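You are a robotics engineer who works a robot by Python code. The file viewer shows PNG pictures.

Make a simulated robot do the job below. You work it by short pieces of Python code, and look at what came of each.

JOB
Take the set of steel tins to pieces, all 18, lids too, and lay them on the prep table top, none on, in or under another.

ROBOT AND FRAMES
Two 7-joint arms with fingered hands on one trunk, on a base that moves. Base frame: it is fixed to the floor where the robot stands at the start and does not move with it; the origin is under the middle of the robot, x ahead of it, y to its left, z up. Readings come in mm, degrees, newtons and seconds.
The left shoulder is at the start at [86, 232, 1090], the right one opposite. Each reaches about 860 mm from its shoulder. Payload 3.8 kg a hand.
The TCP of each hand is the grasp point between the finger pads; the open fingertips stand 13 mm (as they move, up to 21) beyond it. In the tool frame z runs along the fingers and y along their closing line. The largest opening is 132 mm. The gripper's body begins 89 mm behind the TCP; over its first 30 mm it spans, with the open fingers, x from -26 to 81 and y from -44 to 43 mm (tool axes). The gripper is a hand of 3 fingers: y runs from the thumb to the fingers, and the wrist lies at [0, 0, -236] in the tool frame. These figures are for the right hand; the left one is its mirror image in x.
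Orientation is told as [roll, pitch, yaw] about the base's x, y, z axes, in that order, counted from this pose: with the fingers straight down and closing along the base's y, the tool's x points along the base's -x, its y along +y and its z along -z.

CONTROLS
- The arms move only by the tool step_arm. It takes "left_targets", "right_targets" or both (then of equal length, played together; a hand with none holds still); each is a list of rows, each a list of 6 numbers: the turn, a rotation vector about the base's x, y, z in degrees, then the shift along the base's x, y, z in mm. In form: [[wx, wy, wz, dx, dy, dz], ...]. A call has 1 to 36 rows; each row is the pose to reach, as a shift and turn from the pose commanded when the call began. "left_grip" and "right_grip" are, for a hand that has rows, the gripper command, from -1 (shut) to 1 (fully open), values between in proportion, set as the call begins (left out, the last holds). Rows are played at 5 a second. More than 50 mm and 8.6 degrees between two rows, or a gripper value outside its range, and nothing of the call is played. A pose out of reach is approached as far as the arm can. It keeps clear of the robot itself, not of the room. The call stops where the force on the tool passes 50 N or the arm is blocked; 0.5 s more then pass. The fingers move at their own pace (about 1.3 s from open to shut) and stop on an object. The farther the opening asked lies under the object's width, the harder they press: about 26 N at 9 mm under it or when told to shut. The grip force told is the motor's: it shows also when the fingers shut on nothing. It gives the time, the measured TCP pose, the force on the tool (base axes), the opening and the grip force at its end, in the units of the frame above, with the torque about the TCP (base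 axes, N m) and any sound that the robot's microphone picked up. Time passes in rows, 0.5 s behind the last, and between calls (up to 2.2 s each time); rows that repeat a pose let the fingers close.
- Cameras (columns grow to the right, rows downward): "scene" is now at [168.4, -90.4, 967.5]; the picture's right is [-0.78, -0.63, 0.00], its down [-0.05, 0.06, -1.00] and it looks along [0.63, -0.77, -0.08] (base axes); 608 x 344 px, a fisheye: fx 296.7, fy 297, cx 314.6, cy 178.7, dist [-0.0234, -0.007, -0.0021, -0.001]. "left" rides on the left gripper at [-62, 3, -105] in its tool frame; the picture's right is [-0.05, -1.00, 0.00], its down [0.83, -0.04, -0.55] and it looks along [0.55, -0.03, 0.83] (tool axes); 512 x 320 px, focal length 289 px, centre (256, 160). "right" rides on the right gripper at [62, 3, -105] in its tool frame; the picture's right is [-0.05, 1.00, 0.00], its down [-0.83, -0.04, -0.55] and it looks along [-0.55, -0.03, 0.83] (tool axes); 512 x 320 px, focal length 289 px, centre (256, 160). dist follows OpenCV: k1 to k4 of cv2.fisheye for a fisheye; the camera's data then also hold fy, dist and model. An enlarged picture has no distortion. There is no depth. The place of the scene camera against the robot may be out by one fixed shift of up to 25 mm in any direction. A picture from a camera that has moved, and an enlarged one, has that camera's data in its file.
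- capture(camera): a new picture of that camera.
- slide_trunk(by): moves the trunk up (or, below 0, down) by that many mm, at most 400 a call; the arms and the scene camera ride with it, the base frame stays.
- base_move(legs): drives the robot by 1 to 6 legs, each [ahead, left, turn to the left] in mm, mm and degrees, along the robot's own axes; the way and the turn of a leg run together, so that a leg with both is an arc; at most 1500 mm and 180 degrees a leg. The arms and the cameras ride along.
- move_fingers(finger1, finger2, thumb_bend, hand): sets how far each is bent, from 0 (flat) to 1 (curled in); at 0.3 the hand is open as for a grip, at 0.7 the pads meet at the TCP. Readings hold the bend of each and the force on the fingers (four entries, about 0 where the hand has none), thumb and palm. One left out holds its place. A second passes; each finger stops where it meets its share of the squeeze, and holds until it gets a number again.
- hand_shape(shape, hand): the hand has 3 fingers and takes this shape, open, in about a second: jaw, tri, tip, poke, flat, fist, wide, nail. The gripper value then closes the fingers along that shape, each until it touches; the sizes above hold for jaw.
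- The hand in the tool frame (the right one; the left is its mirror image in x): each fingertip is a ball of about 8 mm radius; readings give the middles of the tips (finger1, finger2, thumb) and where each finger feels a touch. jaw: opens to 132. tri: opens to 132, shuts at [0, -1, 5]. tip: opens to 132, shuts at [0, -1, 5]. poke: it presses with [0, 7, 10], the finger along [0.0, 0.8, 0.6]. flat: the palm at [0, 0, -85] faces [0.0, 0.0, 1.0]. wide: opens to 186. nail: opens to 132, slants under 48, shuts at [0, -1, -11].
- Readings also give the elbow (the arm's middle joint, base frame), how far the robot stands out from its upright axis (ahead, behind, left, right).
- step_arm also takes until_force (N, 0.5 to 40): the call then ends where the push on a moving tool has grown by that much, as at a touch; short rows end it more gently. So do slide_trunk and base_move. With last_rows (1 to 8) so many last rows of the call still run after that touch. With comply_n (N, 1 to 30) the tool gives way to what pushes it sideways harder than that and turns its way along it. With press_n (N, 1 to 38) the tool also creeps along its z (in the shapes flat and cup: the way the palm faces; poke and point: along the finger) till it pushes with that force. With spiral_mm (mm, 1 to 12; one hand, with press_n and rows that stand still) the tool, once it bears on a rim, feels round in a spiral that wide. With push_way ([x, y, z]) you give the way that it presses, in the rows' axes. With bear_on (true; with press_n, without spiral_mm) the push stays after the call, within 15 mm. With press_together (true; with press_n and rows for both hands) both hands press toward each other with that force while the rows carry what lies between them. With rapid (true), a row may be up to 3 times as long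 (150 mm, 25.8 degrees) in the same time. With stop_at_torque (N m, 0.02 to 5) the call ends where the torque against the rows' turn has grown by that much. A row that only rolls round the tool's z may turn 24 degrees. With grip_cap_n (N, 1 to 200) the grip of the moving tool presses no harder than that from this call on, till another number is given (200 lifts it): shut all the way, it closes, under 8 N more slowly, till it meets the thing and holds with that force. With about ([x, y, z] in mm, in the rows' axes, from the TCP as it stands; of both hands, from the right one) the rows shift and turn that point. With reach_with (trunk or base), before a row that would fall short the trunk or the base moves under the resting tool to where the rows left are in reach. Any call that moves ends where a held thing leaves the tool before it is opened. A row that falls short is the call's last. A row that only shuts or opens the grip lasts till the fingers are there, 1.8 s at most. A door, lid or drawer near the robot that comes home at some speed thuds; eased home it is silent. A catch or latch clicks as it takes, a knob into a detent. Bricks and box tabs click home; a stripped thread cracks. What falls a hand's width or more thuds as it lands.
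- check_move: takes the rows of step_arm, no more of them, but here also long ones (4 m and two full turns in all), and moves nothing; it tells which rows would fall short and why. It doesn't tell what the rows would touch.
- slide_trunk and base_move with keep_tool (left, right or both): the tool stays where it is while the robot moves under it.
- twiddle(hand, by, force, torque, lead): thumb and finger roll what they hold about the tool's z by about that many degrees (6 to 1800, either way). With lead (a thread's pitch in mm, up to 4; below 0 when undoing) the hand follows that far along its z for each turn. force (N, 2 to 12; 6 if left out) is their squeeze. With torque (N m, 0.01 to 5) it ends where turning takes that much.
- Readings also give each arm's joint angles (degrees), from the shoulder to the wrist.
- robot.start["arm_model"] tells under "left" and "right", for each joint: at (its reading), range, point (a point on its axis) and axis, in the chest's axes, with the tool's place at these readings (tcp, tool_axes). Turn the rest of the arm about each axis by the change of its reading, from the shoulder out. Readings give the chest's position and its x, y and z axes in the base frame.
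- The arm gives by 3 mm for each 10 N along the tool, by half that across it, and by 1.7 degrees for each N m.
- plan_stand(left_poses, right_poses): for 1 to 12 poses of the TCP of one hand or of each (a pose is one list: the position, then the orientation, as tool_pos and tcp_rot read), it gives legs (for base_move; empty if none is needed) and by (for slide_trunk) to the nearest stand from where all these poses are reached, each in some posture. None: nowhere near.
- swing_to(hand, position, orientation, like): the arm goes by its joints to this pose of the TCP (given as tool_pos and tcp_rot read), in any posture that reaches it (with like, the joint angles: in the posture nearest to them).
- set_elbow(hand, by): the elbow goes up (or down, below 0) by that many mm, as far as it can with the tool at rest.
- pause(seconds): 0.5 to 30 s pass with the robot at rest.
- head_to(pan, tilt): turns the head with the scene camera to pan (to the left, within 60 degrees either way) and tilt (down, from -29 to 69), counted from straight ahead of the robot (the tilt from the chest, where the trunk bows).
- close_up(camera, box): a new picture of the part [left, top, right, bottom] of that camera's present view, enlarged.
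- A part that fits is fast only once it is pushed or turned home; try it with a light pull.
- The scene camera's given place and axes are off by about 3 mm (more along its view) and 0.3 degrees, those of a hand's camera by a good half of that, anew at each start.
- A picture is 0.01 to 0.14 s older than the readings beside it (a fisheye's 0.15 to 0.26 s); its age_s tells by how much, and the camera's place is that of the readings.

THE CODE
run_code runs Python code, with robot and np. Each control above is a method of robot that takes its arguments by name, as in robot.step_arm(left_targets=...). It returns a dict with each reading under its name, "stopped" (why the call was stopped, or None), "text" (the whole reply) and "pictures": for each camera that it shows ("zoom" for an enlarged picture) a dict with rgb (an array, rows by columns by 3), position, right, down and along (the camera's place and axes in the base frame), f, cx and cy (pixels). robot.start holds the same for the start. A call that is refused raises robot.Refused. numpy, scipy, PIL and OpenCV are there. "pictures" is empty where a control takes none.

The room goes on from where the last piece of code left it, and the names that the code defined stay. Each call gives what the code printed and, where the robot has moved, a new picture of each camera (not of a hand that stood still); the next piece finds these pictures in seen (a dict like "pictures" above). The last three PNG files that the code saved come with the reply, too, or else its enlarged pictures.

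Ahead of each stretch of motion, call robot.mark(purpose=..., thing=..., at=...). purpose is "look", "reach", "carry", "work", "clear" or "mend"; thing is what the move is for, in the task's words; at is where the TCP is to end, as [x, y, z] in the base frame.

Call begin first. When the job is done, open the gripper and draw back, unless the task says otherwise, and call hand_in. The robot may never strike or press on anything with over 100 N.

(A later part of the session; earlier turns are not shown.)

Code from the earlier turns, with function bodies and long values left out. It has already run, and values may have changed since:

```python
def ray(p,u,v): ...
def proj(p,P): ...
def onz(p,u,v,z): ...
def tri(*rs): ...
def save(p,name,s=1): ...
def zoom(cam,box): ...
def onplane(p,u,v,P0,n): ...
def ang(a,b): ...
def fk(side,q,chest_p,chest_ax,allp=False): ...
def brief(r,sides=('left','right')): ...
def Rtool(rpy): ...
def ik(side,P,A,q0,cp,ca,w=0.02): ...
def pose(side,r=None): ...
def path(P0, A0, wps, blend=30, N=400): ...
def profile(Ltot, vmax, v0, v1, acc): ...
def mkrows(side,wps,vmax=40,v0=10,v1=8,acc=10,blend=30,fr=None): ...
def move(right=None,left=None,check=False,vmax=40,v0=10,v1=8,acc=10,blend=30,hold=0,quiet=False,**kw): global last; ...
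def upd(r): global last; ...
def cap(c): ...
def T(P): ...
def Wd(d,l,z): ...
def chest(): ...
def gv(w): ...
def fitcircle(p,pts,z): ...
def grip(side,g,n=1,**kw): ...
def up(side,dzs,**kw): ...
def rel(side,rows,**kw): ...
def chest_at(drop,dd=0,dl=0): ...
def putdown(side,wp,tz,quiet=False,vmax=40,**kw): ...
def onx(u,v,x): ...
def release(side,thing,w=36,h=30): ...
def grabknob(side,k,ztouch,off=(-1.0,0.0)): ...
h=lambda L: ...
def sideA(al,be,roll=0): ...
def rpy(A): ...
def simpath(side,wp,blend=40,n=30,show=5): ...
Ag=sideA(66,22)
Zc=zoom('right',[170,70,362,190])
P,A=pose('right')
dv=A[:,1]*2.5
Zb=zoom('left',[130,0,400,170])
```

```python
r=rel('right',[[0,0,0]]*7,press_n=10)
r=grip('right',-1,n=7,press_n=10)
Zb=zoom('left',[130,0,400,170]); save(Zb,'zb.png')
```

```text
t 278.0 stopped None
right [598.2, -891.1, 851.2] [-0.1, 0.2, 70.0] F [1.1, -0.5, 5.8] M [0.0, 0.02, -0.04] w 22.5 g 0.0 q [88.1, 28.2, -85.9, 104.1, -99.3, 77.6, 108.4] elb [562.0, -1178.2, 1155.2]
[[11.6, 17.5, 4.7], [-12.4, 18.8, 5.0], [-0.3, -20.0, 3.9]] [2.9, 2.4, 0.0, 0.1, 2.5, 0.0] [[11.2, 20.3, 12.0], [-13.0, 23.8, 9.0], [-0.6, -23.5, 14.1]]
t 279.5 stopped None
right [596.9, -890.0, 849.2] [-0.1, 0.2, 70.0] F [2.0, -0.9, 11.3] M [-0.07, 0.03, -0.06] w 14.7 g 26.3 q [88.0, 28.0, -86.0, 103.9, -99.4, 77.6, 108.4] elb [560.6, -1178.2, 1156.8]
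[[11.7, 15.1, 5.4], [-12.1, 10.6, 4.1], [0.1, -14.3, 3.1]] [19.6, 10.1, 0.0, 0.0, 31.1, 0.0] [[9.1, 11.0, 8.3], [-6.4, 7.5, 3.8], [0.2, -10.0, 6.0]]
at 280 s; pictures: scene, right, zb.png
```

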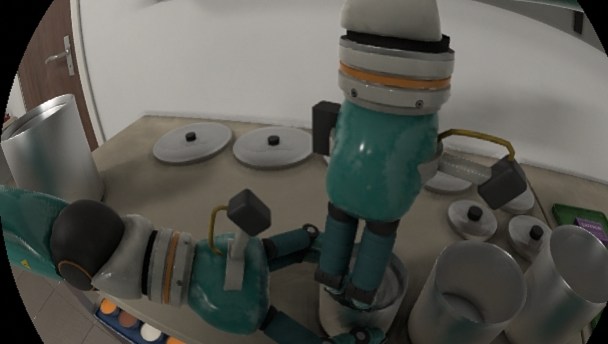

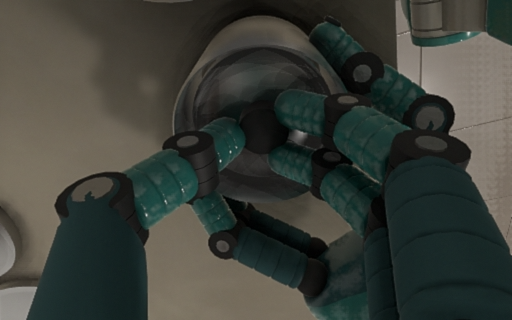

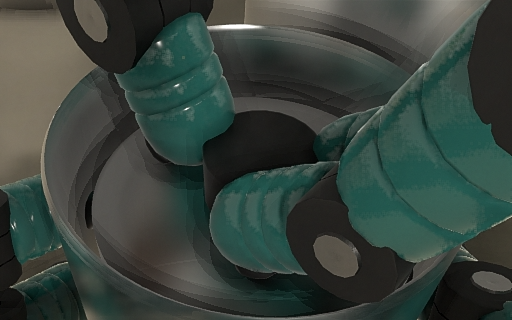

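```python
T8=Wd(88,-553,779)
robot.mark(purpose='carry',thing='eighth steel tin with the ninth inside',at=[float(x) for x in T8+[0,0,70]])
r=up('right',[2,4,7,11,15,15])
if not r['stopped'] and r['right_gripper_width']>10 and max(t[2] for t in r['right_touch'] if t)<8:
    P,A=pose('right')
    r=move(right=[([P[0],P[1],935],None)],vmax=18,v0=6,v1=5,acc=5); print(r['right_touch'],r['right_finger forces'])
Lc=cap('left'); save(Lc,'l.png',2)
```

```text
t 280.9 stopped None
right [597.3, -890.7, 860.6] [0.0, 0.3, 70.0] F [0.7, -0.1, -0.7] M [0.02, -0.02, -0.03] w 13.5 g 25.7 q [88.9, 28.5, -85.1, 104.7, -98.2, 78.5, 108.7] elb [561.7, -1177.5, 1161.6]
[[11.7, 15.1, 5.4], [-12.1, 10.6, 4.1], [0.1, -14.3, 3.1]] [16.0, 10.6, 0.0, 0.0, 24.8, 0.0] [[9.2, 10.5, 4.4], [-6.9, 8.0, 4.6], [0.4, -9.7, 3.9]]
t 282.7 stopped None
right [597.7, -890.7, 933.9] [0.0, 0.3, 70.0] F [-0.4, -0.7, -0.8] M [0.0, -0.02, 0.03] w 13.5 g 26.2 q [94.8, 31.8, -79.1, 107.7, -90.3, 83.8, 108.9] elb [562.6, -1184.1, 1205.8]
[[9.4, 11.1, 4.9], [-7.2, 8.1, 3.5], [1.0, -9.0, 4.0]] [16.3, 10.7, 0.0, 0.1, 24.5, 0.0]
at 283 s; pictures: scene, right, l.png
```

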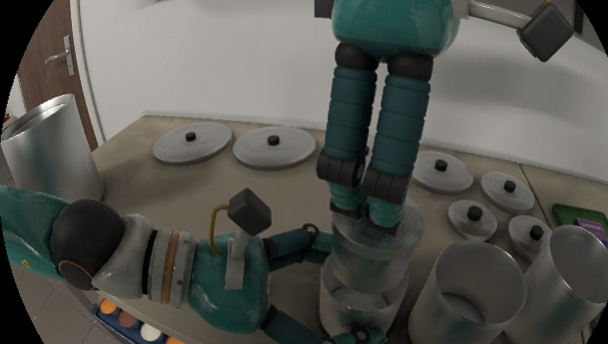

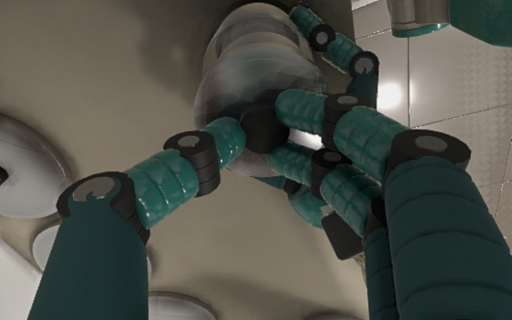

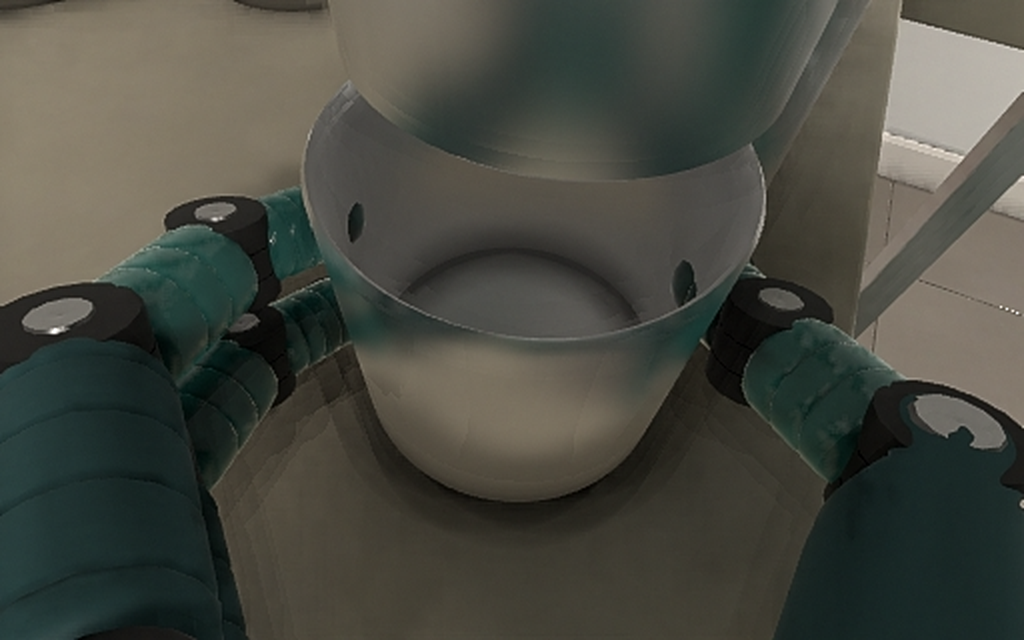

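```python
robot.mark(purpose='clear',thing='seventh steel tin (left hand lets go)',at=[float(x) for x in Wd(50,-490,833)])
r=grip('left',gv(98),n=1)
PL,AL=pose('left'); Aold=Ag
Ag=sideA(58,22)
G8=T8+[0,0,26]-Ag[:,2]*4; pre8=G8-Ag[:,2]*62
wl=[(PL-Aold[:,2]*60,Aold),(pre8,Ag)]
simpath('left',wl,n=10,show=5)
c=move(left=wl,check=True)
if 'every row' in c['text']:
    r=move(left=wl,vmax=30); print(T(r['left_elbow']))
    robot.mark(purpose='carry',thing='eighth steel tin with the ninth inside',at=[float(x) for x in T8+[0,0,70]])
    P,A=pose('right')
    wp=[([T8[0],T8[1],P[2]],None),([T8[0],T8[1],858],None)]
    c=move(right=wp,check=True,blend=12)
    if 'every row' in c['text']:
        r=move(right=wp,vmax=20,v0=6,v1=4,acc=5,blend=14)
        P,A=pose('right')
        r=move(right=[(P+[0,0,-18],None)],vmax=3,v0=3,v1=3,until_force=2.5); print(T(r['right_tool_pos']),r['right_finger forces'])
P,A=pose('right'); C8=P+A[:,1]*1.0+A[:,0]*2; C8[2]=0
Lc=cap('left'); save(Lc,'l.png',2)
```

```text
t 284.3 stopped None
left [598.5, -888.5, 813.5] [-0.2, -67.8, -72.4] F [0.4, 1.0, 0.7] M [0.03, 0.04, -0.02] w 95.6 g 0.0 q [27.2, 53.3, -61.2, 117.1, -136.9, 10.1, -91.5] elb [428.1, -415.3, 985.6]
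[[-12.2, 56.0, 4.0], [12.3, 55.9, 5.0], [-0.9, -57.8, 3.7]] [0.0, 0.1, 0.1, 0.1, 0.0, 0.0] None
[  62. -574.  834.] [  24.   67.  -62.  124. -134.    2.  -91.] 0.0 wrist [ -32. -375.  923.] elbow [-167. -138. 1044.]
[  56. -501.  830.] [  14.   76.  -56.  124. -134.   -7.  -91.] 0.0 wrist [ -61. -315.  918.] elbow [-211. -114. 1080.]
7 every row is in reach
left fingertips at the last pose, as now bent (base frame): [[640.0, -735.0, 839.0], [636.0, -726.0, 817.0], [535.0, -778.0, 828.0]]
t 286.4 stopped None
left [584.8, -750.7, 830.6] [-0.1, -68.0, -64.6] F [0.3, 0.3, -0.4] M [0.0, 0.0, -0.03] w 95.6 g 0.1 q [14.7, 76.1, -57.1, 124.1, -133.1, -6.9, -91.4] elb [367.4, -333.6, 1080.3]
[-209.7 -113.8 1080.3]
8 every row is in reach
right fingertips at the last pose, as now bent (base frame): [[593.0, -811.0, 854.0], [605.0, -790.0, 855.0], [625.0, -810.0, 856.0]]
t 289.2 stopped None
right [611.4, -804.6, 857.2] [0.0, 0.3, 70.0] F [0.0, -0.2, -0.6] M [-0.02, 0.04, 0.01] w 13.4 g 26.0 q [92.2, 13.6, -84.5, 88.2, -96.0, 78.8, 107.2] elb [567.5, -1094.2, 1157.4]
t 290.8 stopped stopped in row 6 (right hand): the force on the tool changed by as much as was asked; the commanded pose now lies on the row's line, as far along as the tool got
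right [610.5, -805.7, 846.2] [-0.1, 0.4, 70.0] F [-0.3, -0.8, -0.1] M [-0.02, 0.0, -0.03] w 13.4 g 26.3 q [91.3, 12.9, -85.3, 87.2, -96.9, 78.1, 106.9] elb [568.1, -1092.7, 1147.9]
[  86.8 -554.4  846.2] [17.2, 11.0, 0.1, 0.0, 25.4, 0.1]
at 291 s; pictures: scene, right, left, l.png
```

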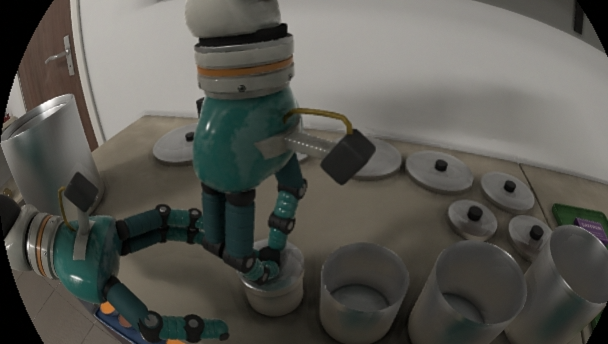

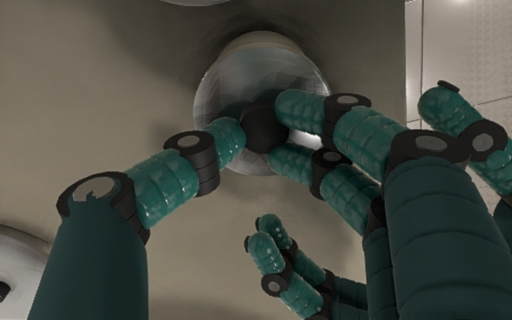

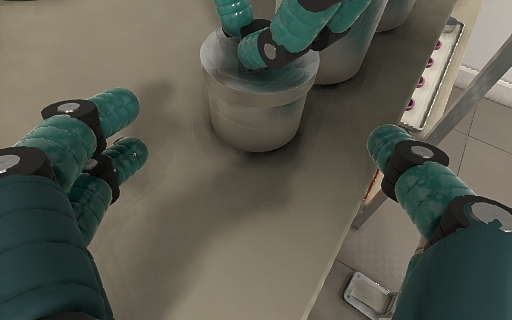

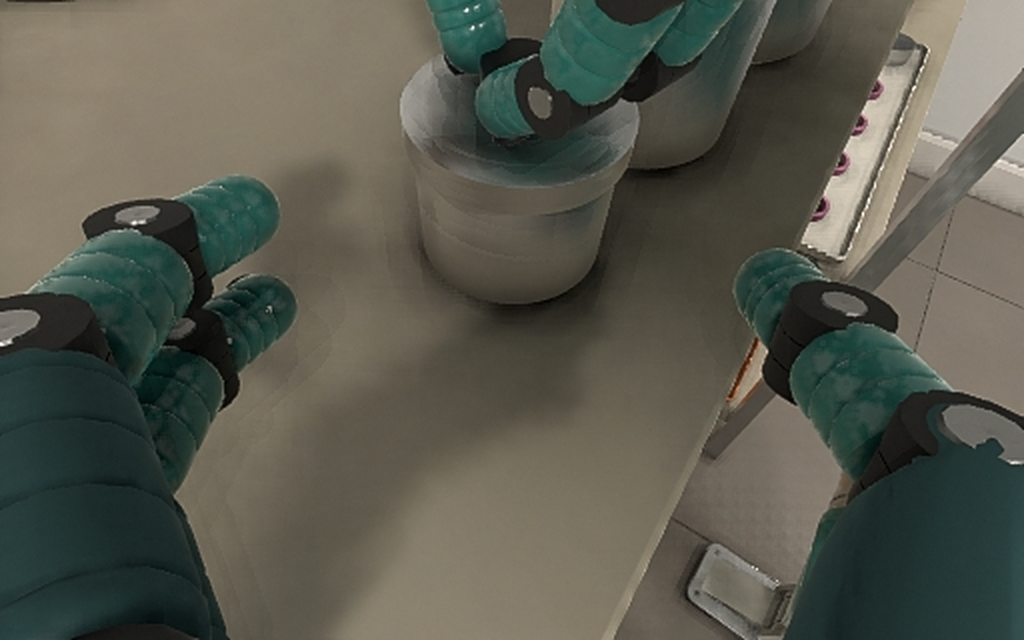

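```python
for z in (775,777,779): print('base',z,fitcircle(Lc,h([(425,245),(515,303),(598,255),(460,288),(565,290)]),z))
for z in (828,830,832): print('lid',z,fitcircle(Lc,h([(400,110),(520,187),(638,120),(440,165),(600,170),(440,56)]),z),C8)
robot.mark(purpose='reach',thing='lid of the eighth steel tin',at=[float(C8[0]),float(C8[1]),829])
r=rel('right',[[0,0,0],[0,0,0],[0,0,4],[0,0,11]],right_grip=gv(36))
r=upd(robot.hand_shape(shape='nail',hand='right'))
G=C8+[0,0,804]-Ag[:,2]*4
A2=Rtool([0,0,100])
wr=[([C8[0]-2*A2[0,0],C8[1]-2*A2[1,0],853],A2)]
c=move(left=[(G,Ag)],right=wr,check=True)
if 'every row' in c['text']:
    r=move(left=[(G,Ag)],right=wr,vmax=35,v0=15,v1=8,acc=12,right_grip=gv(34),left_grip=gv(84),hold=1)
Lc=cap('left'); save(Lc,'l.png',2)
```

```text
base 775 (array([ 612.1, -813.1]), np.float64(31.097001962038426), array([-0. ,  0.2,  0.1, -0. , -0.3]))
base 777 (array([ 611.4, -811.4]), np.float64(30.684848191806175), array([-0. ,  0.2,  0.1, -0. , -0.3]))
base 779 (array([ 610.7, -809.7]), np.float64(30.2726944216104), array([-0. ,  0.2,  0.1, -0. , -0.3]))
lid 828 (array([ 611.5, -810.4]), np.float64(32.284636730704925), array([ 0.2, -0.1,  0.3,  0.1, -0.3, -0.3])) [ 608.9 -807.2    0. ]
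lid 830 (array([ 610.4, -807.8]), np.float64(31.625093590136427), array([ 0.2, -0.1,  0.3,  0.1, -0.3, -0.2])) [ 608.9 -807.2    0. ]
lid 832 (array([ 609.3, -805.3]), np.float64(30.965550449560812), array([ 0.2, -0.1,  0.3,  0.1, -0.3, -0.2])) [ 608.9 -807.2    0. ]
t 292.8 stopped None
right [610.4, -804.7, 858.1] [0.1, 0.4, 69.8] F [0.7, -0.2, 0.1] M [0.02, 0.01, 0.0] w 37.7 g 0.0 q [92.2, 13.6, -84.5, 88.3, -96.1, 78.8, 107.3] elb [569.7, -1090.9, 1158.4]
[[12.0, 26.1, 5.3], [-11.7, 25.6, 6.1], [-0.1, -27.7, 4.0]] [0.0, 0.0, 0.1, 0.0, 0.1, 0.0] None
8 every row is in reach
left fingertips at the last pose, as now bent (base frame): [[662.0, -787.0, 815.0], [658.0, -779.0, 792.0], [556.0, -831.0, 804.0]]
right fingertips at the last pose, as now bent (base frame): [[541.0, -830.0, 847.0], [536.0, -807.0, 847.0], [683.0, -792.0, 849.0]]
t 296.0 stopped None
right [610.3, -805.3, 852.8] [0.1, -0.1, 100.2] F [-0.6, -0.6, 0.3] M [0.0, 0.03, 0.0] w 34.7 g 0.1 q [92.4, 13.7, -85.7, 88.4, -95.7, 77.4, 77.1] elb [568.1, -1092.7, 1157.2]
left [608.6, -802.2, 806.2] [-0.2, -67.9, -64.7] F [0.4, 0.1, -0.1] M [0.0, 0.02, -0.02] w 83.0 g 0.0 q [17.2, 63.3, -55.4, 118.6, -133.9, 1.7, -93.8] elb [382.9, -367.3, 1015.1]
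at 296 s; pictures: scene, right, left, l.png
```

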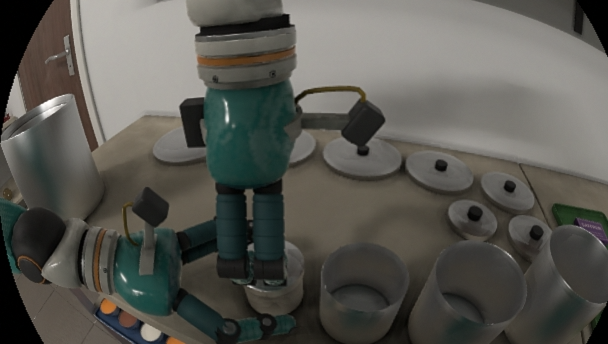

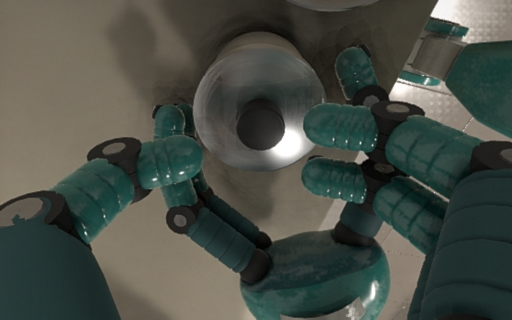

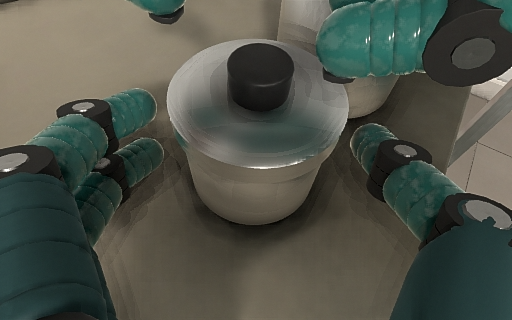

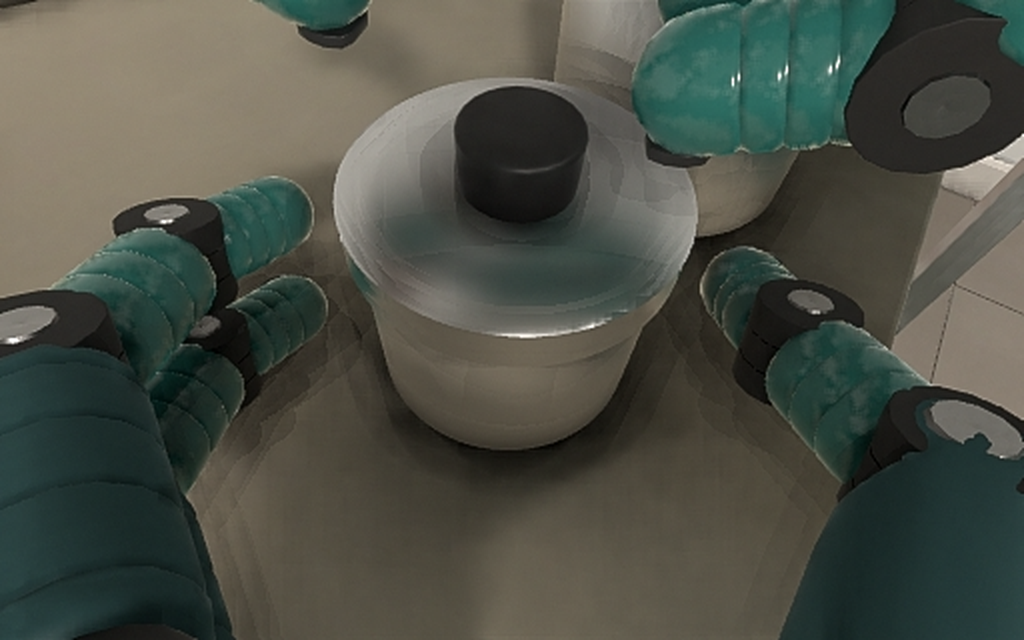

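```python
robot.mark(purpose='reach',thing='eighth steel tin (left hand to hold it)',at=[609,-804,804])
r=rel('left',[[0.6,-1.5,-2.2]]*4,left_grip=-1,left_grip_cap=None) if False else rel('left',[[0.6,-1.5,-2.2]]*6,left_grip=-1,grip_cap_n=15)
R5=cap('right'); Zc=zoom('right',[170,70,362,190]); save(Zc,'zc.png')
```

```text
t 297.7 stopped None
left [608.6, -804.4, 801.9] [-0.2, -67.9, -64.7] F [-0.4, -0.3, -0.5] M [0.01, 0.01, 0.0] w 53.4 g 14.8 q [17.6, 63.0, -56.0, 117.9, -133.9, 1.4, -93.9] elb [385.3, -368.1, 1020.3]
[[-11.1, 32.0, 4.6], [12.5, 33.6, 4.8], [-0.3, -37.6, 3.7]] [3.2, 3.2, 0.1, 0.0, 6.7, 0.0] [[-10.7, 26.7, 5.6], [11.3, 28.3, 4.4], [0.1, -31.0, 4.0]]
at 298 s; pictures: scene, left, zc.png
```

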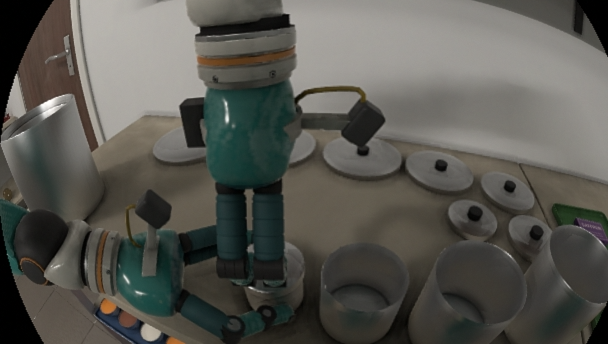

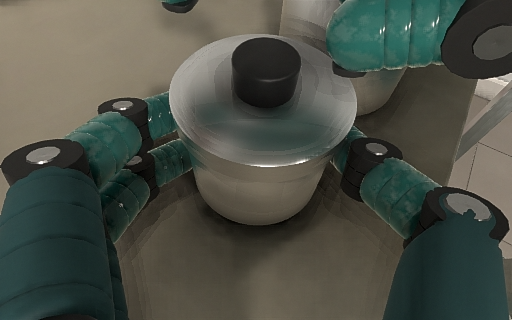

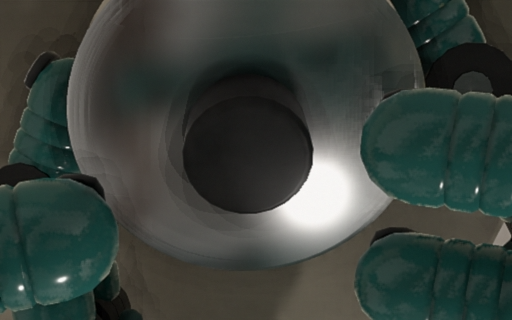

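```python
k=onz(Zc,248,155,843.5)
r=grabknob('right',k,829,off=(-2.3,-0.3))
if abs(r['right_tool_pos'][2]-829.5)<3.5:
    r=grip('right',-1,n=6,press_n=3); print(r['left_finger forces'])
    P,A=pose('right')
    robot.mark(purpose='work',thing='lid of the eighth steel tin',at=[float(x) for x in P+[0,0,15]])
    for i in range(3):
        r=up('right',[2,4,6,8,10,10] if i==0 else [1.5,3,3]); print('   left F',r['left_contact_force'],r['left_tool_pos'])
        if 'heard' in r['text'] or r['stopped']: break
```

```text
tg [ 607.4 -805.6  843.5]
t 299.8 stopped stopped in row 8 (right hand): the force on the tool changed by as much as was asked; the commanded pose now lies on the row's line, as far along as the tool got
right [605.7, -806.1, 830.2] [0.2, -0.2, 100.2] F [-0.3, 0.1, 0.5] M [-0.01, 0.01, 0.0] w 35.0 g 0.1 q [90.4, 12.8, -87.4, 87.7, -97.7, 75.8, 77.4] elb [566.5, -1093.1, 1141.4]
[[12.3, 25.4, -11.4], [-12.0, 25.2, -11.7], [-0.5, -26.2, -12.4]] None
t 302.7 stopped None
right [605.8, -806.0, 829.7] [0.4, -0.1, 100.2] F [-1.0, -0.3, 3.5] M [-0.01, 0.18, 0.01] w 11.6 g 26.2 q [90.3, 12.7, -87.4, 87.3, -97.5, 75.8, 77.1] elb [563.8, -1087.6, 1142.9]
[[12.0, 10.5, -11.1], [-11.7, 11.1, -11.3], [0.2, -18.5, -12.6]] [13.0, 12.8, 0.0, 0.1, 24.4, 0.0] [[7.1, 5.7, -4.8], [-7.4, 6.4, -4.8], [0.0, -13.1, -12.1]]
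[7.8, 8.1, 0.0, 0.0, 14.1, 0.0]
SOUND ['heard: pop']
t 304.2 stopped None
right [607.2, -805.7, 838.2] [0.1, -0.1, 100.2] F [0.2, -0.2, -0.4] M [0.0, 0.0, 0.04] w 10.5 g 26.4 q [91.0, 13.2, -86.8, 88.2, -97.2, 76.4, 77.6] elb [564.1, -1094.3, 1147.8]
[[12.5, 11.6, -9.2], [-11.4, 11.4, -10.1], [-0.2, -17.9, -12.7]] [12.1, 12.3, 0.1, 0.1, 24.7, 0.0] [[6.5, 5.5, -5.4], [-7.0, 7.0, -4.9], [-0.4, -13.1, -10.4]]
   left F [0.3, 0.7, -0.1] [608.6, -804.4, 801.8]
at 304 s; pictures: scene, right
```

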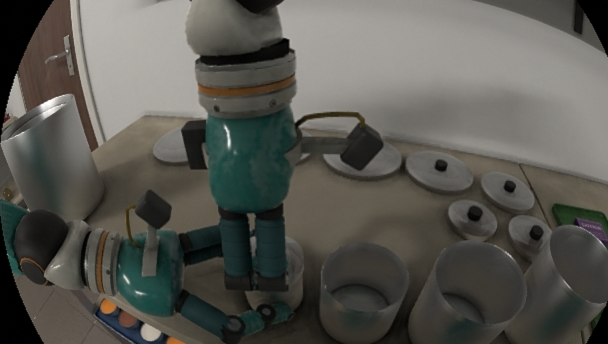

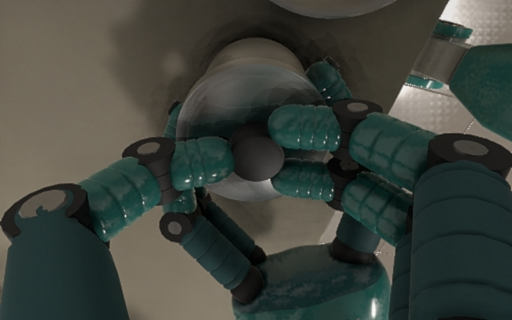

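```python
P,A=pose('right')
robot.mark(purpose='carry',thing='lid of the eighth steel tin',at=[float(x) for x in Wd(265,-682,787)])
wp=[(P+[0,0,22],None),(Wd(200,-590,858),None),(Wd(265,-682,828),Rtool([0,0,90])),(Wd(265,-682,798),None)]
r=move(right=wp,vmax=30,v0=8,acc=7,v1=5,blend=25)
P,A=pose('right')
r=move(right=[([P[0],P[1],777],None)],vmax=4,v0=4,v1=4,until_force=2.5); print(T(r['right_tool_pos']))
Lc=cap('left'); Zb=zoom('left',[150,20,380,240]); save(Zb,'zb.png'); print(Zb['f'],Zb['rgb'].shape)
```

```text
t 307.4 stopped None
right [772.3, -953.4, 796.9] [-0.3, 0.0, 90.2] F [0.0, -0.7, 0.3] M [-0.02, 0.04, 0.02] w 10.4 g 25.8 q [84.6, 20.9, -85.3, 58.2, -93.0, 72.5, 48.3] elb [560.0, -1145.3, 1124.5]
t 308.8 stopped stopped in row 4 (right hand): the force on the tool changed by as much as was asked; the commanded pose now lies on the row's line, as far along as the tool got
right [772.0, -953.6, 788.5] [-0.2, 0.1, 90.2] F [-0.5, -0.4, 0.4] M [0.02, 0.0, 0.01] w 10.4 g 26.1 q [83.9, 20.1, -85.5, 56.9, -93.3, 71.8, 47.7] elb [562.7, -1144.1, 1120.1]
[ 264.4 -682.4  788.5]
420.0 (320, 512, 3)
at 309 s; pictures: scene, right, zb.png
```

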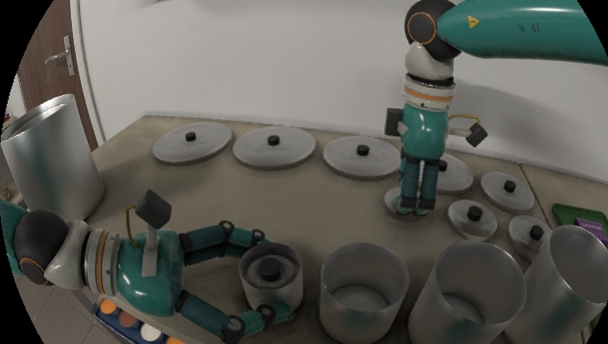

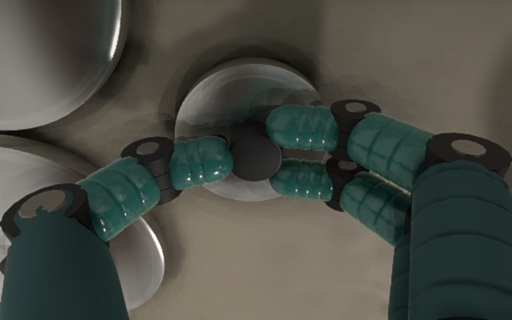

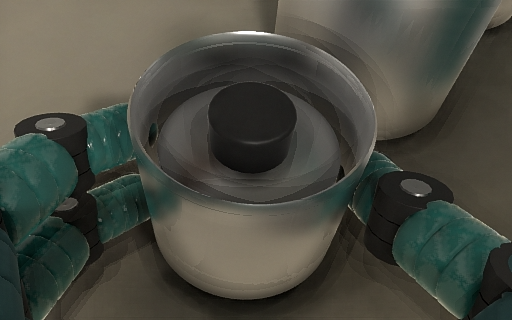

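```python
for z in (826,828,830): print('rim8',z,fitcircle(Zb,[(128,110),(250,204),(378,125),(250,31),(165,172),(340,180),(170,55),(335,58)],z))
for z in (822,824,826): print('knob9',z,fitcircle(Zb,[(208,112),(296,114),(252,82),(252,145)],z))
for z in (811,813,815): print('lid9',z,fitcircle(Zb,[(158,148),(342,155),(180,108),(320,113)],z),fitcircle(Zb,[(215,155),(250,173),(288,157),(232,169),(272,169)],z))
Zs=zoom('scene',[225,225,325,325]); save(Zs,'zs.png')
```

```text
rim8 826 (array([ 608.3, -808.7]), np.float64(29.756219293412844), array([ 0.9,  0. ,  0.5,  0.4, -0.1, -0.6, -1.1, -0.1]))
rim8 828 (array([ 607.5, -806.6]), np.float64(28.927355246202087), array([ 0.9,  0. ,  0.5,  0.4, -0.1, -0.6, -1. , -0.1]))
rim8 830 (array([ 606.7, -804.6]), np.float64(28.098491199041376), array([ 0.9,  0. ,  0.5,  0.4, -0.1, -0.6, -1. , -0.1]))
knob9 822 (array([ 609.3, -809.9]), np.float64(11.362517266944701), array([-0.1, -0.1,  0.1,  0.1]))
knob9 824 (array([ 608.5, -807.9]), np.float64(11.062714700508357), array([-0.1, -0.1,  0.1,  0.1]))
knob9 826 (array([ 607.8, -806. ]), np.float64(10.762912134166363), array([-0.1, -0.1,  0.1,  0.1]))
lid9 811 (array([ 607.9, -807.9]), np.float64(25.21067917155498), array([ 0. , -0. , -0.1,  0. ])) (array([ 608.9, -810.1]), np.float64(11.304209362374142), array([-0.1,  0. ,  0.1,  0.1, -0.1]))
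lid9 813 (array([ 607.3, -806.2]), np.float64(24.629787946405067), array([ 0., -0., -0.,  0.])) (array([ 608.3, -808.4]), np.float64(11.043743708856345), array([-0.1,  0. ,  0.1,  0.1, -0.1]))
lid9 815 (array([ 606.6, -804.5]), np.float64(24.04889672123896), array([ 0., -0., -0.,  0.])) (array([ 607.6, -806.6]), np.float64(10.783278055383917), array([-0. ,  0. ,  0.1,  0.1, -0.1]))
at 309 s; pictures: zs.png
```

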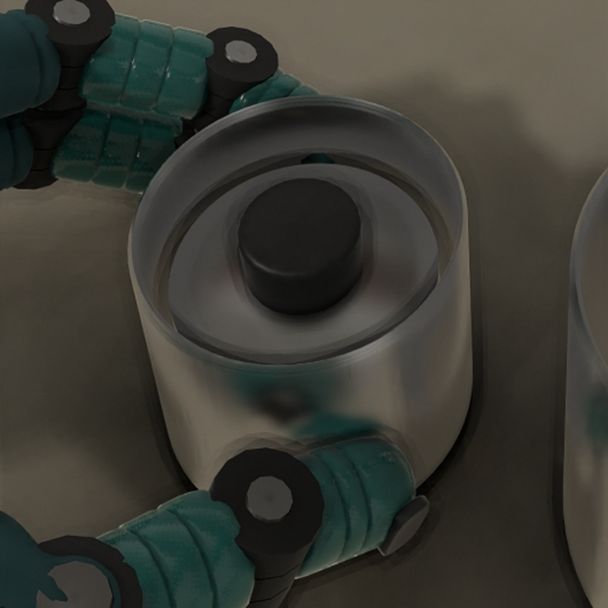

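```python
r=release('right','lid of the eighth steel tin',w=32,h=34)
r=upd(robot.hand_shape(shape='jaw',hand='right'))
robot.mark(purpose='reach',thing='ninth steel tin by its knob',at=[609,-804,836])
A2=Rtool([0,0,100])
wr=[(Wd(215,-620,865),None),(Wd(150,-575,878),A2),([609,-804,878],None),([609,-804,853],None)]
r=move(right=wr,right_grip=gv(18),vmax=28,v0=6,acc=6,v1=5,hold=1)
print(r['right_fingertips'])
R5=cap('right'); Zc=zoom('right',[170,60,362,180]); save(Zc,'zc.png'); Zb=zoom('left',[130,0,400,170]); save(Zb,'zb.png')
```

```text
t 311.4 stopped None
right [771.7, -953.2, 823.5] [-0.3, 0.1, 90.2] F [-0.6, 0.8, -0.5] M [0.01, -0.02, -0.02] w 30.8 g 0.0 q [86.5, 23.0, -84.5, 61.6, -92.2, 74.4, 49.7] elb [563.9, -1151.0, 1138.8]
t 315.5 stopped None
right [609.8, -803.5, 853.5] [0.1, -0.2, 99.5] F [0.3, 0.1, -0.2] M [0.0, 0.0, 0.01] w 18.6 g 0.0 q [92.3, 13.5, -85.6, 88.3, -95.8, 77.4, 77.9] elb [569.5, -1090.6, 1155.4]
[[11.7, 15.7, 4.6], [-11.8, 17.2, 5.4], [0.0, -16.3, 4.0]]
at 316 s; pictures: scene, right, zc.png, zb.png
```

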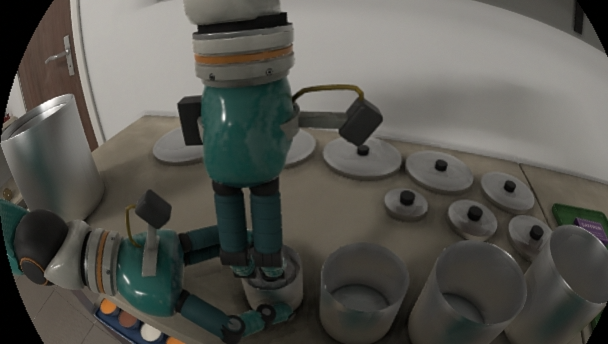

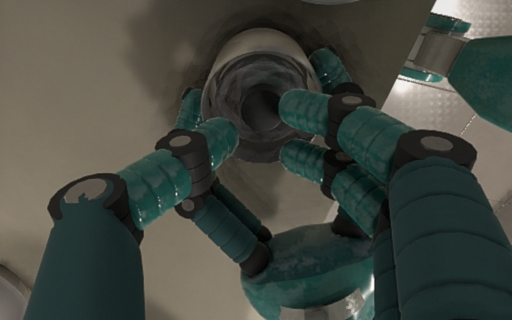

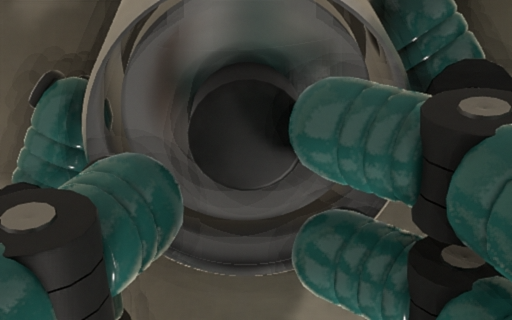

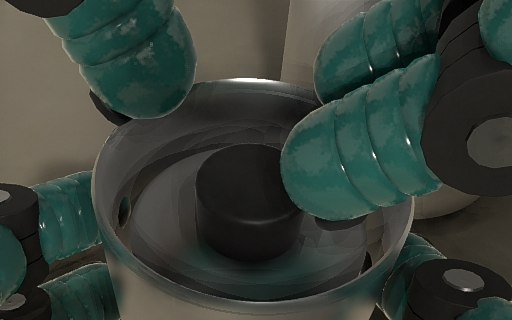

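```python
for z in (829,831): print('rim8',z,fitcircle(Zc,[(84,120),(240,277),(410,80),(110,45),(180,263),(370,10),(135,10)],z))
for z in (826,828): print('knob',z,fitcircle(Zc,[(189,135),(246,190),(246,81),(205,175),(288,173),(205,98)],z))
cr=fitcircle(Zc,[(84,120),(240,277),(410,80),(110,45),(180,263),(370,10),(135,10)],830.5)[0]
ck=fitcircle(Zc,[(189,135),(246,190),(246,81),(205,175),(288,173),(205,98)],828)[0]
k=np.r_[(cr+ck)/2,828]
r=grabknob('right',k,836,off=(-3.6,-4.2))
Zc=zoom('right',[170,70,362,190]); save(Zc,'zc.png'); Zb=zoom('left',[130,0,400,170]); save(Zb,'zb.png')
```

```text
rim8 829 (array([ 607.8, -806.8]), np.float64(30.025806407005177), array([ 0. ,  0.1, -0.3, -0.4, -0. ,  0.3,  0.3]))
rim8 831 (array([ 607.9, -807.7]), np.float64(29.55956717709348), array([ 0. ,  0.1, -0.3, -0.3, -0. ,  0.2,  0.3]))
knob 826 (array([ 608.3, -805.9]), np.float64(10.856232915020943), array([-0.2,  0. ,  0.1,  0.1, -0.1,  0. ]))
knob 828 (array([ 608.4, -806.8]), np.float64(10.691494934472852), array([-0.2,  0. ,  0.1,  0.1, -0.1,  0. ]))
tg [ 611.7 -802.9  828. ]
t 317.1 stopped stopped in row 6 (right hand): the force on the tool changed by as much as was asked; the commanded pose now lies on the row's line, as far along as the tool got
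right [611.5, -803.9, 839.0] [0.1, -0.2, 99.6] F [-2.7, -0.5, 0.9] M [0.0, -0.01, 0.0] w 17.3 g 0.1 q [91.1, 12.9, -86.6, 87.1, -96.9, 76.4, 77.3] elb [566.0, -1089.4, 1145.0]
[[11.8, 17.2, 5.2], [-11.8, 17.2, 5.4], [0.0, -16.3, 4.0]] [None, None, [-5.4, -23.7, 8.7]]
at 317 s; pictures: scene, right, zc.png, zb.png
```

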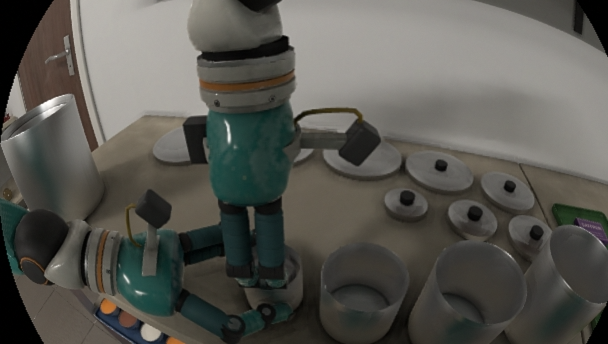

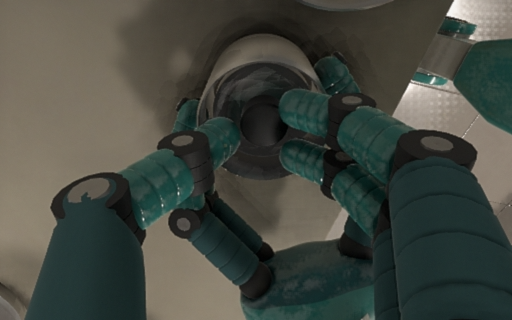

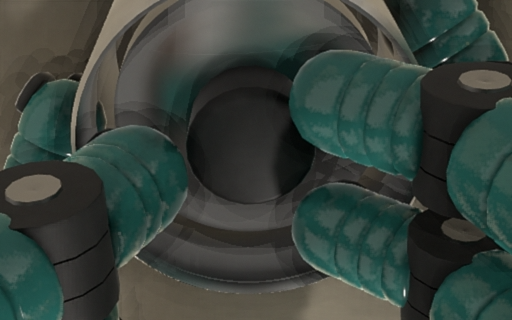

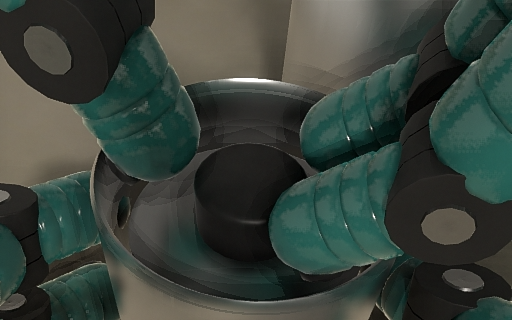

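```python
P,A=pose('right'); dv=A[:,1]*2.2; dv[2]=0
r=rel('right',[dv]*10,press_n=7)
Zc=zoom('right',[170,70,362,190]); save(Zc,'zc.png'); Zb=zoom('left',[130,0,400,170]); save(Zb,'zb.png')
```

```text
t 319.6 stopped None
right [610.7, -803.5, 837.9] [0.2, -0.3, 99.5] F [-1.8, -1.3, 6.7] M [0.04, 0.13, -0.02] w 17.5 g 0.0 q [90.9, 12.9, -86.7, 87.2, -97.0, 76.2, 77.4] elb [567.2, -1090.6, 1144.9]
[[11.4, 16.6, 4.4], [-11.9, 15.5, 5.5], [0.0, -16.3, 4.0]] [2.7, 5.2, 0.0, 0.0, 5.8, 0.0] [[15.0, 25.7, 7.4], [-15.5, 23.7, 6.5], [-2.8, -25.5, 7.2]]
at 320 s; pictures: scene, zc.png, zb.png
```

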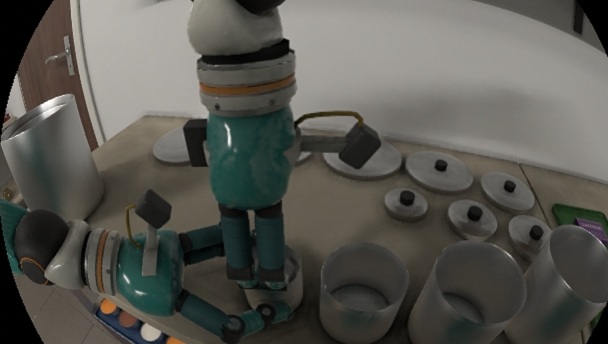

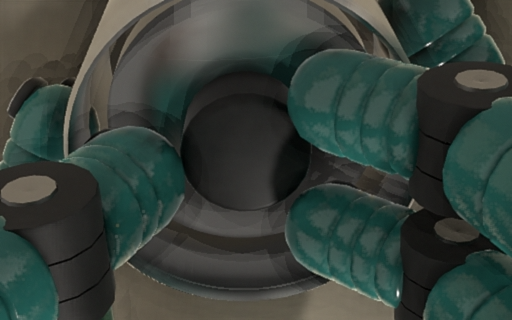

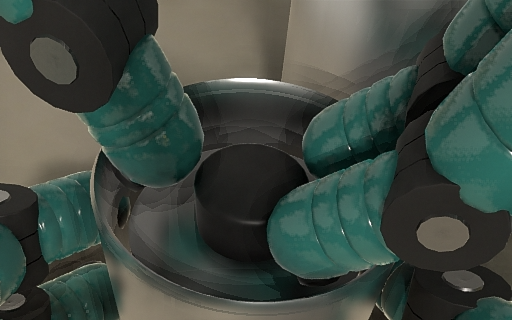

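```python
r=rel('right',[[0,0,0]]*7,press_n=16)
r=grip('right',-1,n=8,press_n=16,grip_cap_n=9)
Zc=zoom('right',[170,70,362,190]); save(Zc,'zc.png'); Zb=zoom('left',[130,0,400,170]); save(Zb,'zb.png')
```

```text
t 321.6 stopped None
right [611.0, -803.4, 837.9] [-0.1, -0.4, 99.4] F [-1.1, -3.2, 16.4] M [0.07, 0.14, 0.01] w 16.1 g 0.1 q [90.8, 12.9, -86.7, 87.3, -97.3, 76.0, 77.6] elb [564.4, -1092.2, 1143.9]
[[11.4, 17.2, 4.9], [-11.9, 15.5, 5.5], [0.0, -16.3, 4.0]] [3.5, 10.1, 0.0, 0.0, 11.0, 0.0] [[15.2, 25.1, 6.7], [-15.5, 24.3, 6.8], [-2.7, -25.2, 6.8]]
t 323.4 stopped None
right [610.4, -803.8, 833.5] [-0.1, -0.4, 99.5] F [1.0, -2.8, 15.5] M [-0.05, 0.1, 0.01] w 12.5 g 5.0 q [90.7, 12.6, -86.9, 86.8, -97.4, 75.9, 77.3] elb [566.7, -1090.9, 1143.4]
[[12.1, 14.8, 4.7], [-12.1, 12.6, 5.1], [0.1, -14.4, 3.6]] [9.4, 8.0, 0.1, 0.0, 10.2, 0.1] [[10.4, 16.0, 6.3], [-10.0, 15.8, 5.7], [0.2, -9.6, 7.6]]
at 323 s; pictures: scene, right, zc.png, zb.png
```

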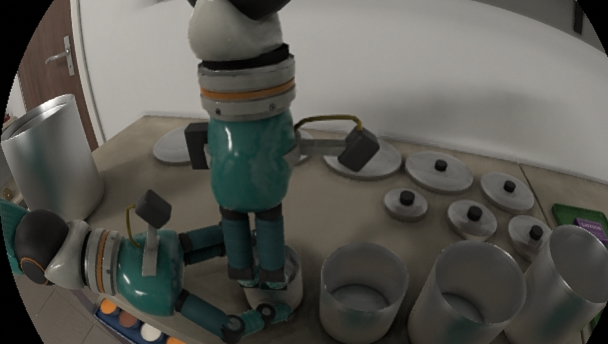

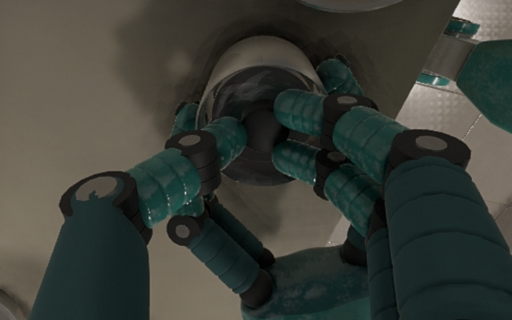

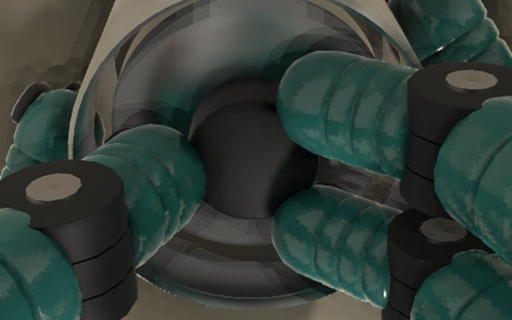

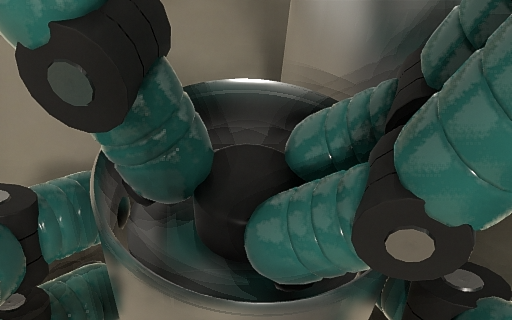

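```python
T9=Wd(88,-480,779)
robot.mark(purpose='carry',thing='ninth steel tin',at=[float(x) for x in T9+[0,0,54]])
r=up('right',[1,2,3,4,4.5,5,5,5])
Zb=zoom('left',[130,0,400,170]); save(Zb,'zb1.png')
r=up('right',[0.6,1.2,1.8,2.4,3,3,3])
Zb=zoom('left',[130,0,400,170]); save(Zb,'zb2.png')
```

```text
t 325.0 stopped None
right [611.0, -803.5, 835.9] [-0.2, -0.3, 99.5] F [-0.8, -0.6, 4.9] M [0.01, -0.01, 0.04] w 12.3 g 4.4 q [90.8, 12.7, -86.9, 87.0, -97.4, 76.0, 77.5] elb [563.2, -1089.9, 1144.9]
[[12.1, 14.8, 4.7], [-12.1, 12.6, 5.1], [0.1, -14.4, 3.6]] [4.6, 3.8, 0.0, 0.1, 5.4, 0.0] [[9.3, 12.7, 7.0], [-8.2, 11.7, 7.4], [0.2, -7.6, 8.0]]
t 326.7 stopped None
right [610.0, -803.3, 836.2] [-0.1, -0.3, 99.6] F [-0.6, -0.3, 4.3] M [-0.02, 0.03, 0.03] w 11.0 g 5.1 q [90.9, 12.8, -86.8, 87.3, -97.2, 76.1, 77.6] elb [567.7, -1088.1, 1147.8]
[[12.1, 13.1, 5.5], [-12.4, 11.9, 5.3], [-0.7, -13.4, 4.1]] [2.8, 2.0, 0.0, 0.1, 3.7, 0.1] [[8.1, 10.1, 9.6], [-8.3, 10.0, 8.3], [0.0, -6.8, 8.1]]
at 327 s; pictures: scene, zb1.png, zb2.png
```

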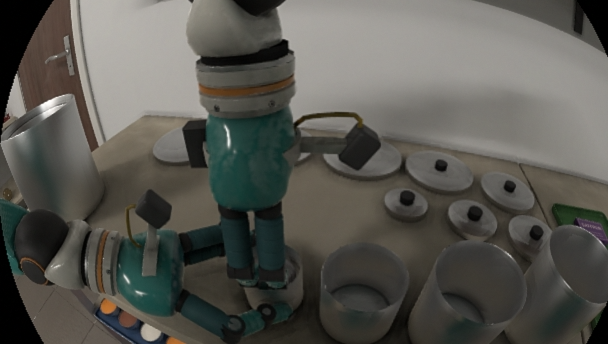

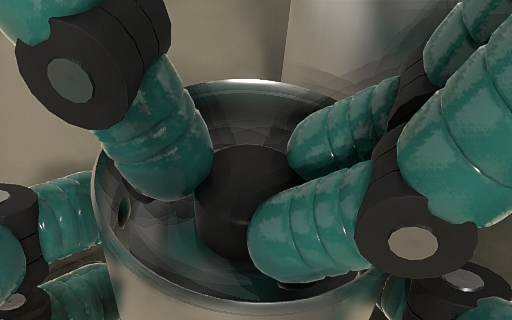

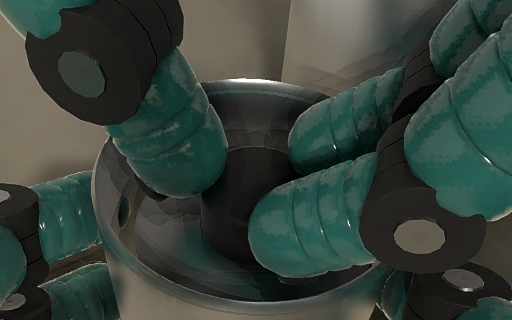

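```python
r=rel('right',[[0,0,0]]*5,right_grip=-1,grip_cap_n=20)
for i in range(4):
    if r['right_contact_force'][2]<0.5 or r['stopped']: break
    r=up('right',[0.6,1.2,1.2,1.2,1.2])
Zb=zoom('left',[130,0,400,170]); save(Zb,'zb2.png')
```

```text
t 327.8 stopped None
right [609.9, -803.3, 836.1] [0.0, -0.3, 99.6] F [0.6, 0.3, 4.0] M [-0.03, 0.02, -0.03] w 11.0 g 5.2 q [90.9, 12.8, -86.8, 87.3, -97.2, 76.2, 77.6] elb [567.7, -1088.1, 1147.8]
[[12.1, 13.1, 5.5], [-12.4, 11.9, 5.3], [-0.7, -13.4, 4.1]] [2.8, 1.9, 0.0, 0.0, 3.8, 0.0] [[8.9, 10.0, 9.2], [-8.1, 9.7, 8.8], [-0.2, -7.1, 8.2]]
t 328.9 stopped None
right [608.8, -804.5, 837.2] [0.0, -0.3, 99.6] F [0.0, 0.5, 1.7] M [-0.02, -0.03, 0.05] w 10.8 g 5.0 q [91.0, 12.8, -86.7, 87.4, -97.2, 76.2, 77.7] elb [567.7, -1088.1, 1147.8]
[[12.1, 13.1, 5.5], [-12.4, 11.9, 5.3], [-0.3, -11.0, 3.2]] [2.1, 1.2, 0.0, 0.0, 2.6, 0.1] [[7.8, 9.7, 10.3], [-7.4, 8.8, 10.5], [-0.5, -7.1, 9.5]]
t 330.0 stopped None
right [608.7, -804.6, 837.7] [-0.1, -0.3, 99.6] F [0.3, -0.3, -0.1] M [0.03, -0.02, 0.01] w 10.3 g 4.9 q [91.0, 12.9, -86.7, 87.5, -97.1, 76.3, 77.7] elb [568.6, -1091.0, 1149.6]
[[12.1, 13.1, 5.5], [-12.4, 11.9, 5.3], [-0.3, -11.0, 3.2]] [2.0, 1.3, 0.0, 0.1, 2.3, 0.0] [[8.0, 10.2, 11.0], [-7.6, 8.7, 12.6], [-0.6, -7.0, 8.9]]
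at 330 s; pictures: scene, zb2.png
```

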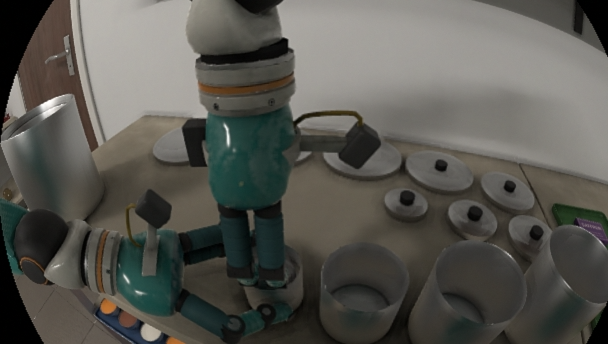

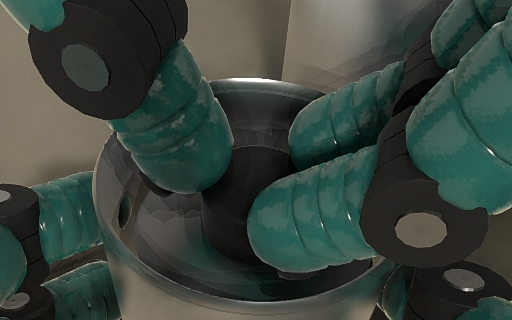

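```python
r=up('right',[0.7,1.4,2.1,3,4,5,5,5])
Zb=zoom('left',[130,0,400,170]); save(Zb,'zb2.png')
```

```text
t 331.7 stopped None
right [610.6, -803.0, 842.6] [0.0, -0.3, 99.5] F [0.5, -0.5, -0.5] M [0.0, -0.03, 0.0] w 7.5 g 14.1 q [91.4, 13.0, -86.4, 87.7, -96.8, 76.6, 77.8] elb [567.5, -1093.1, 1151.5]
[[12.9, 11.1, 5.0], [-11.2, 10.1, 4.3], [-1.0, -9.6, 3.1]] [4.1, 4.2, 0.0, 0.1, 8.2, 0.1] [[7.7, 10.3, 12.3], [-6.7, 7.9, 12.6], [0.3, -11.1, 13.6]]
at 332 s; pictures: scene, right, zb2.png
```

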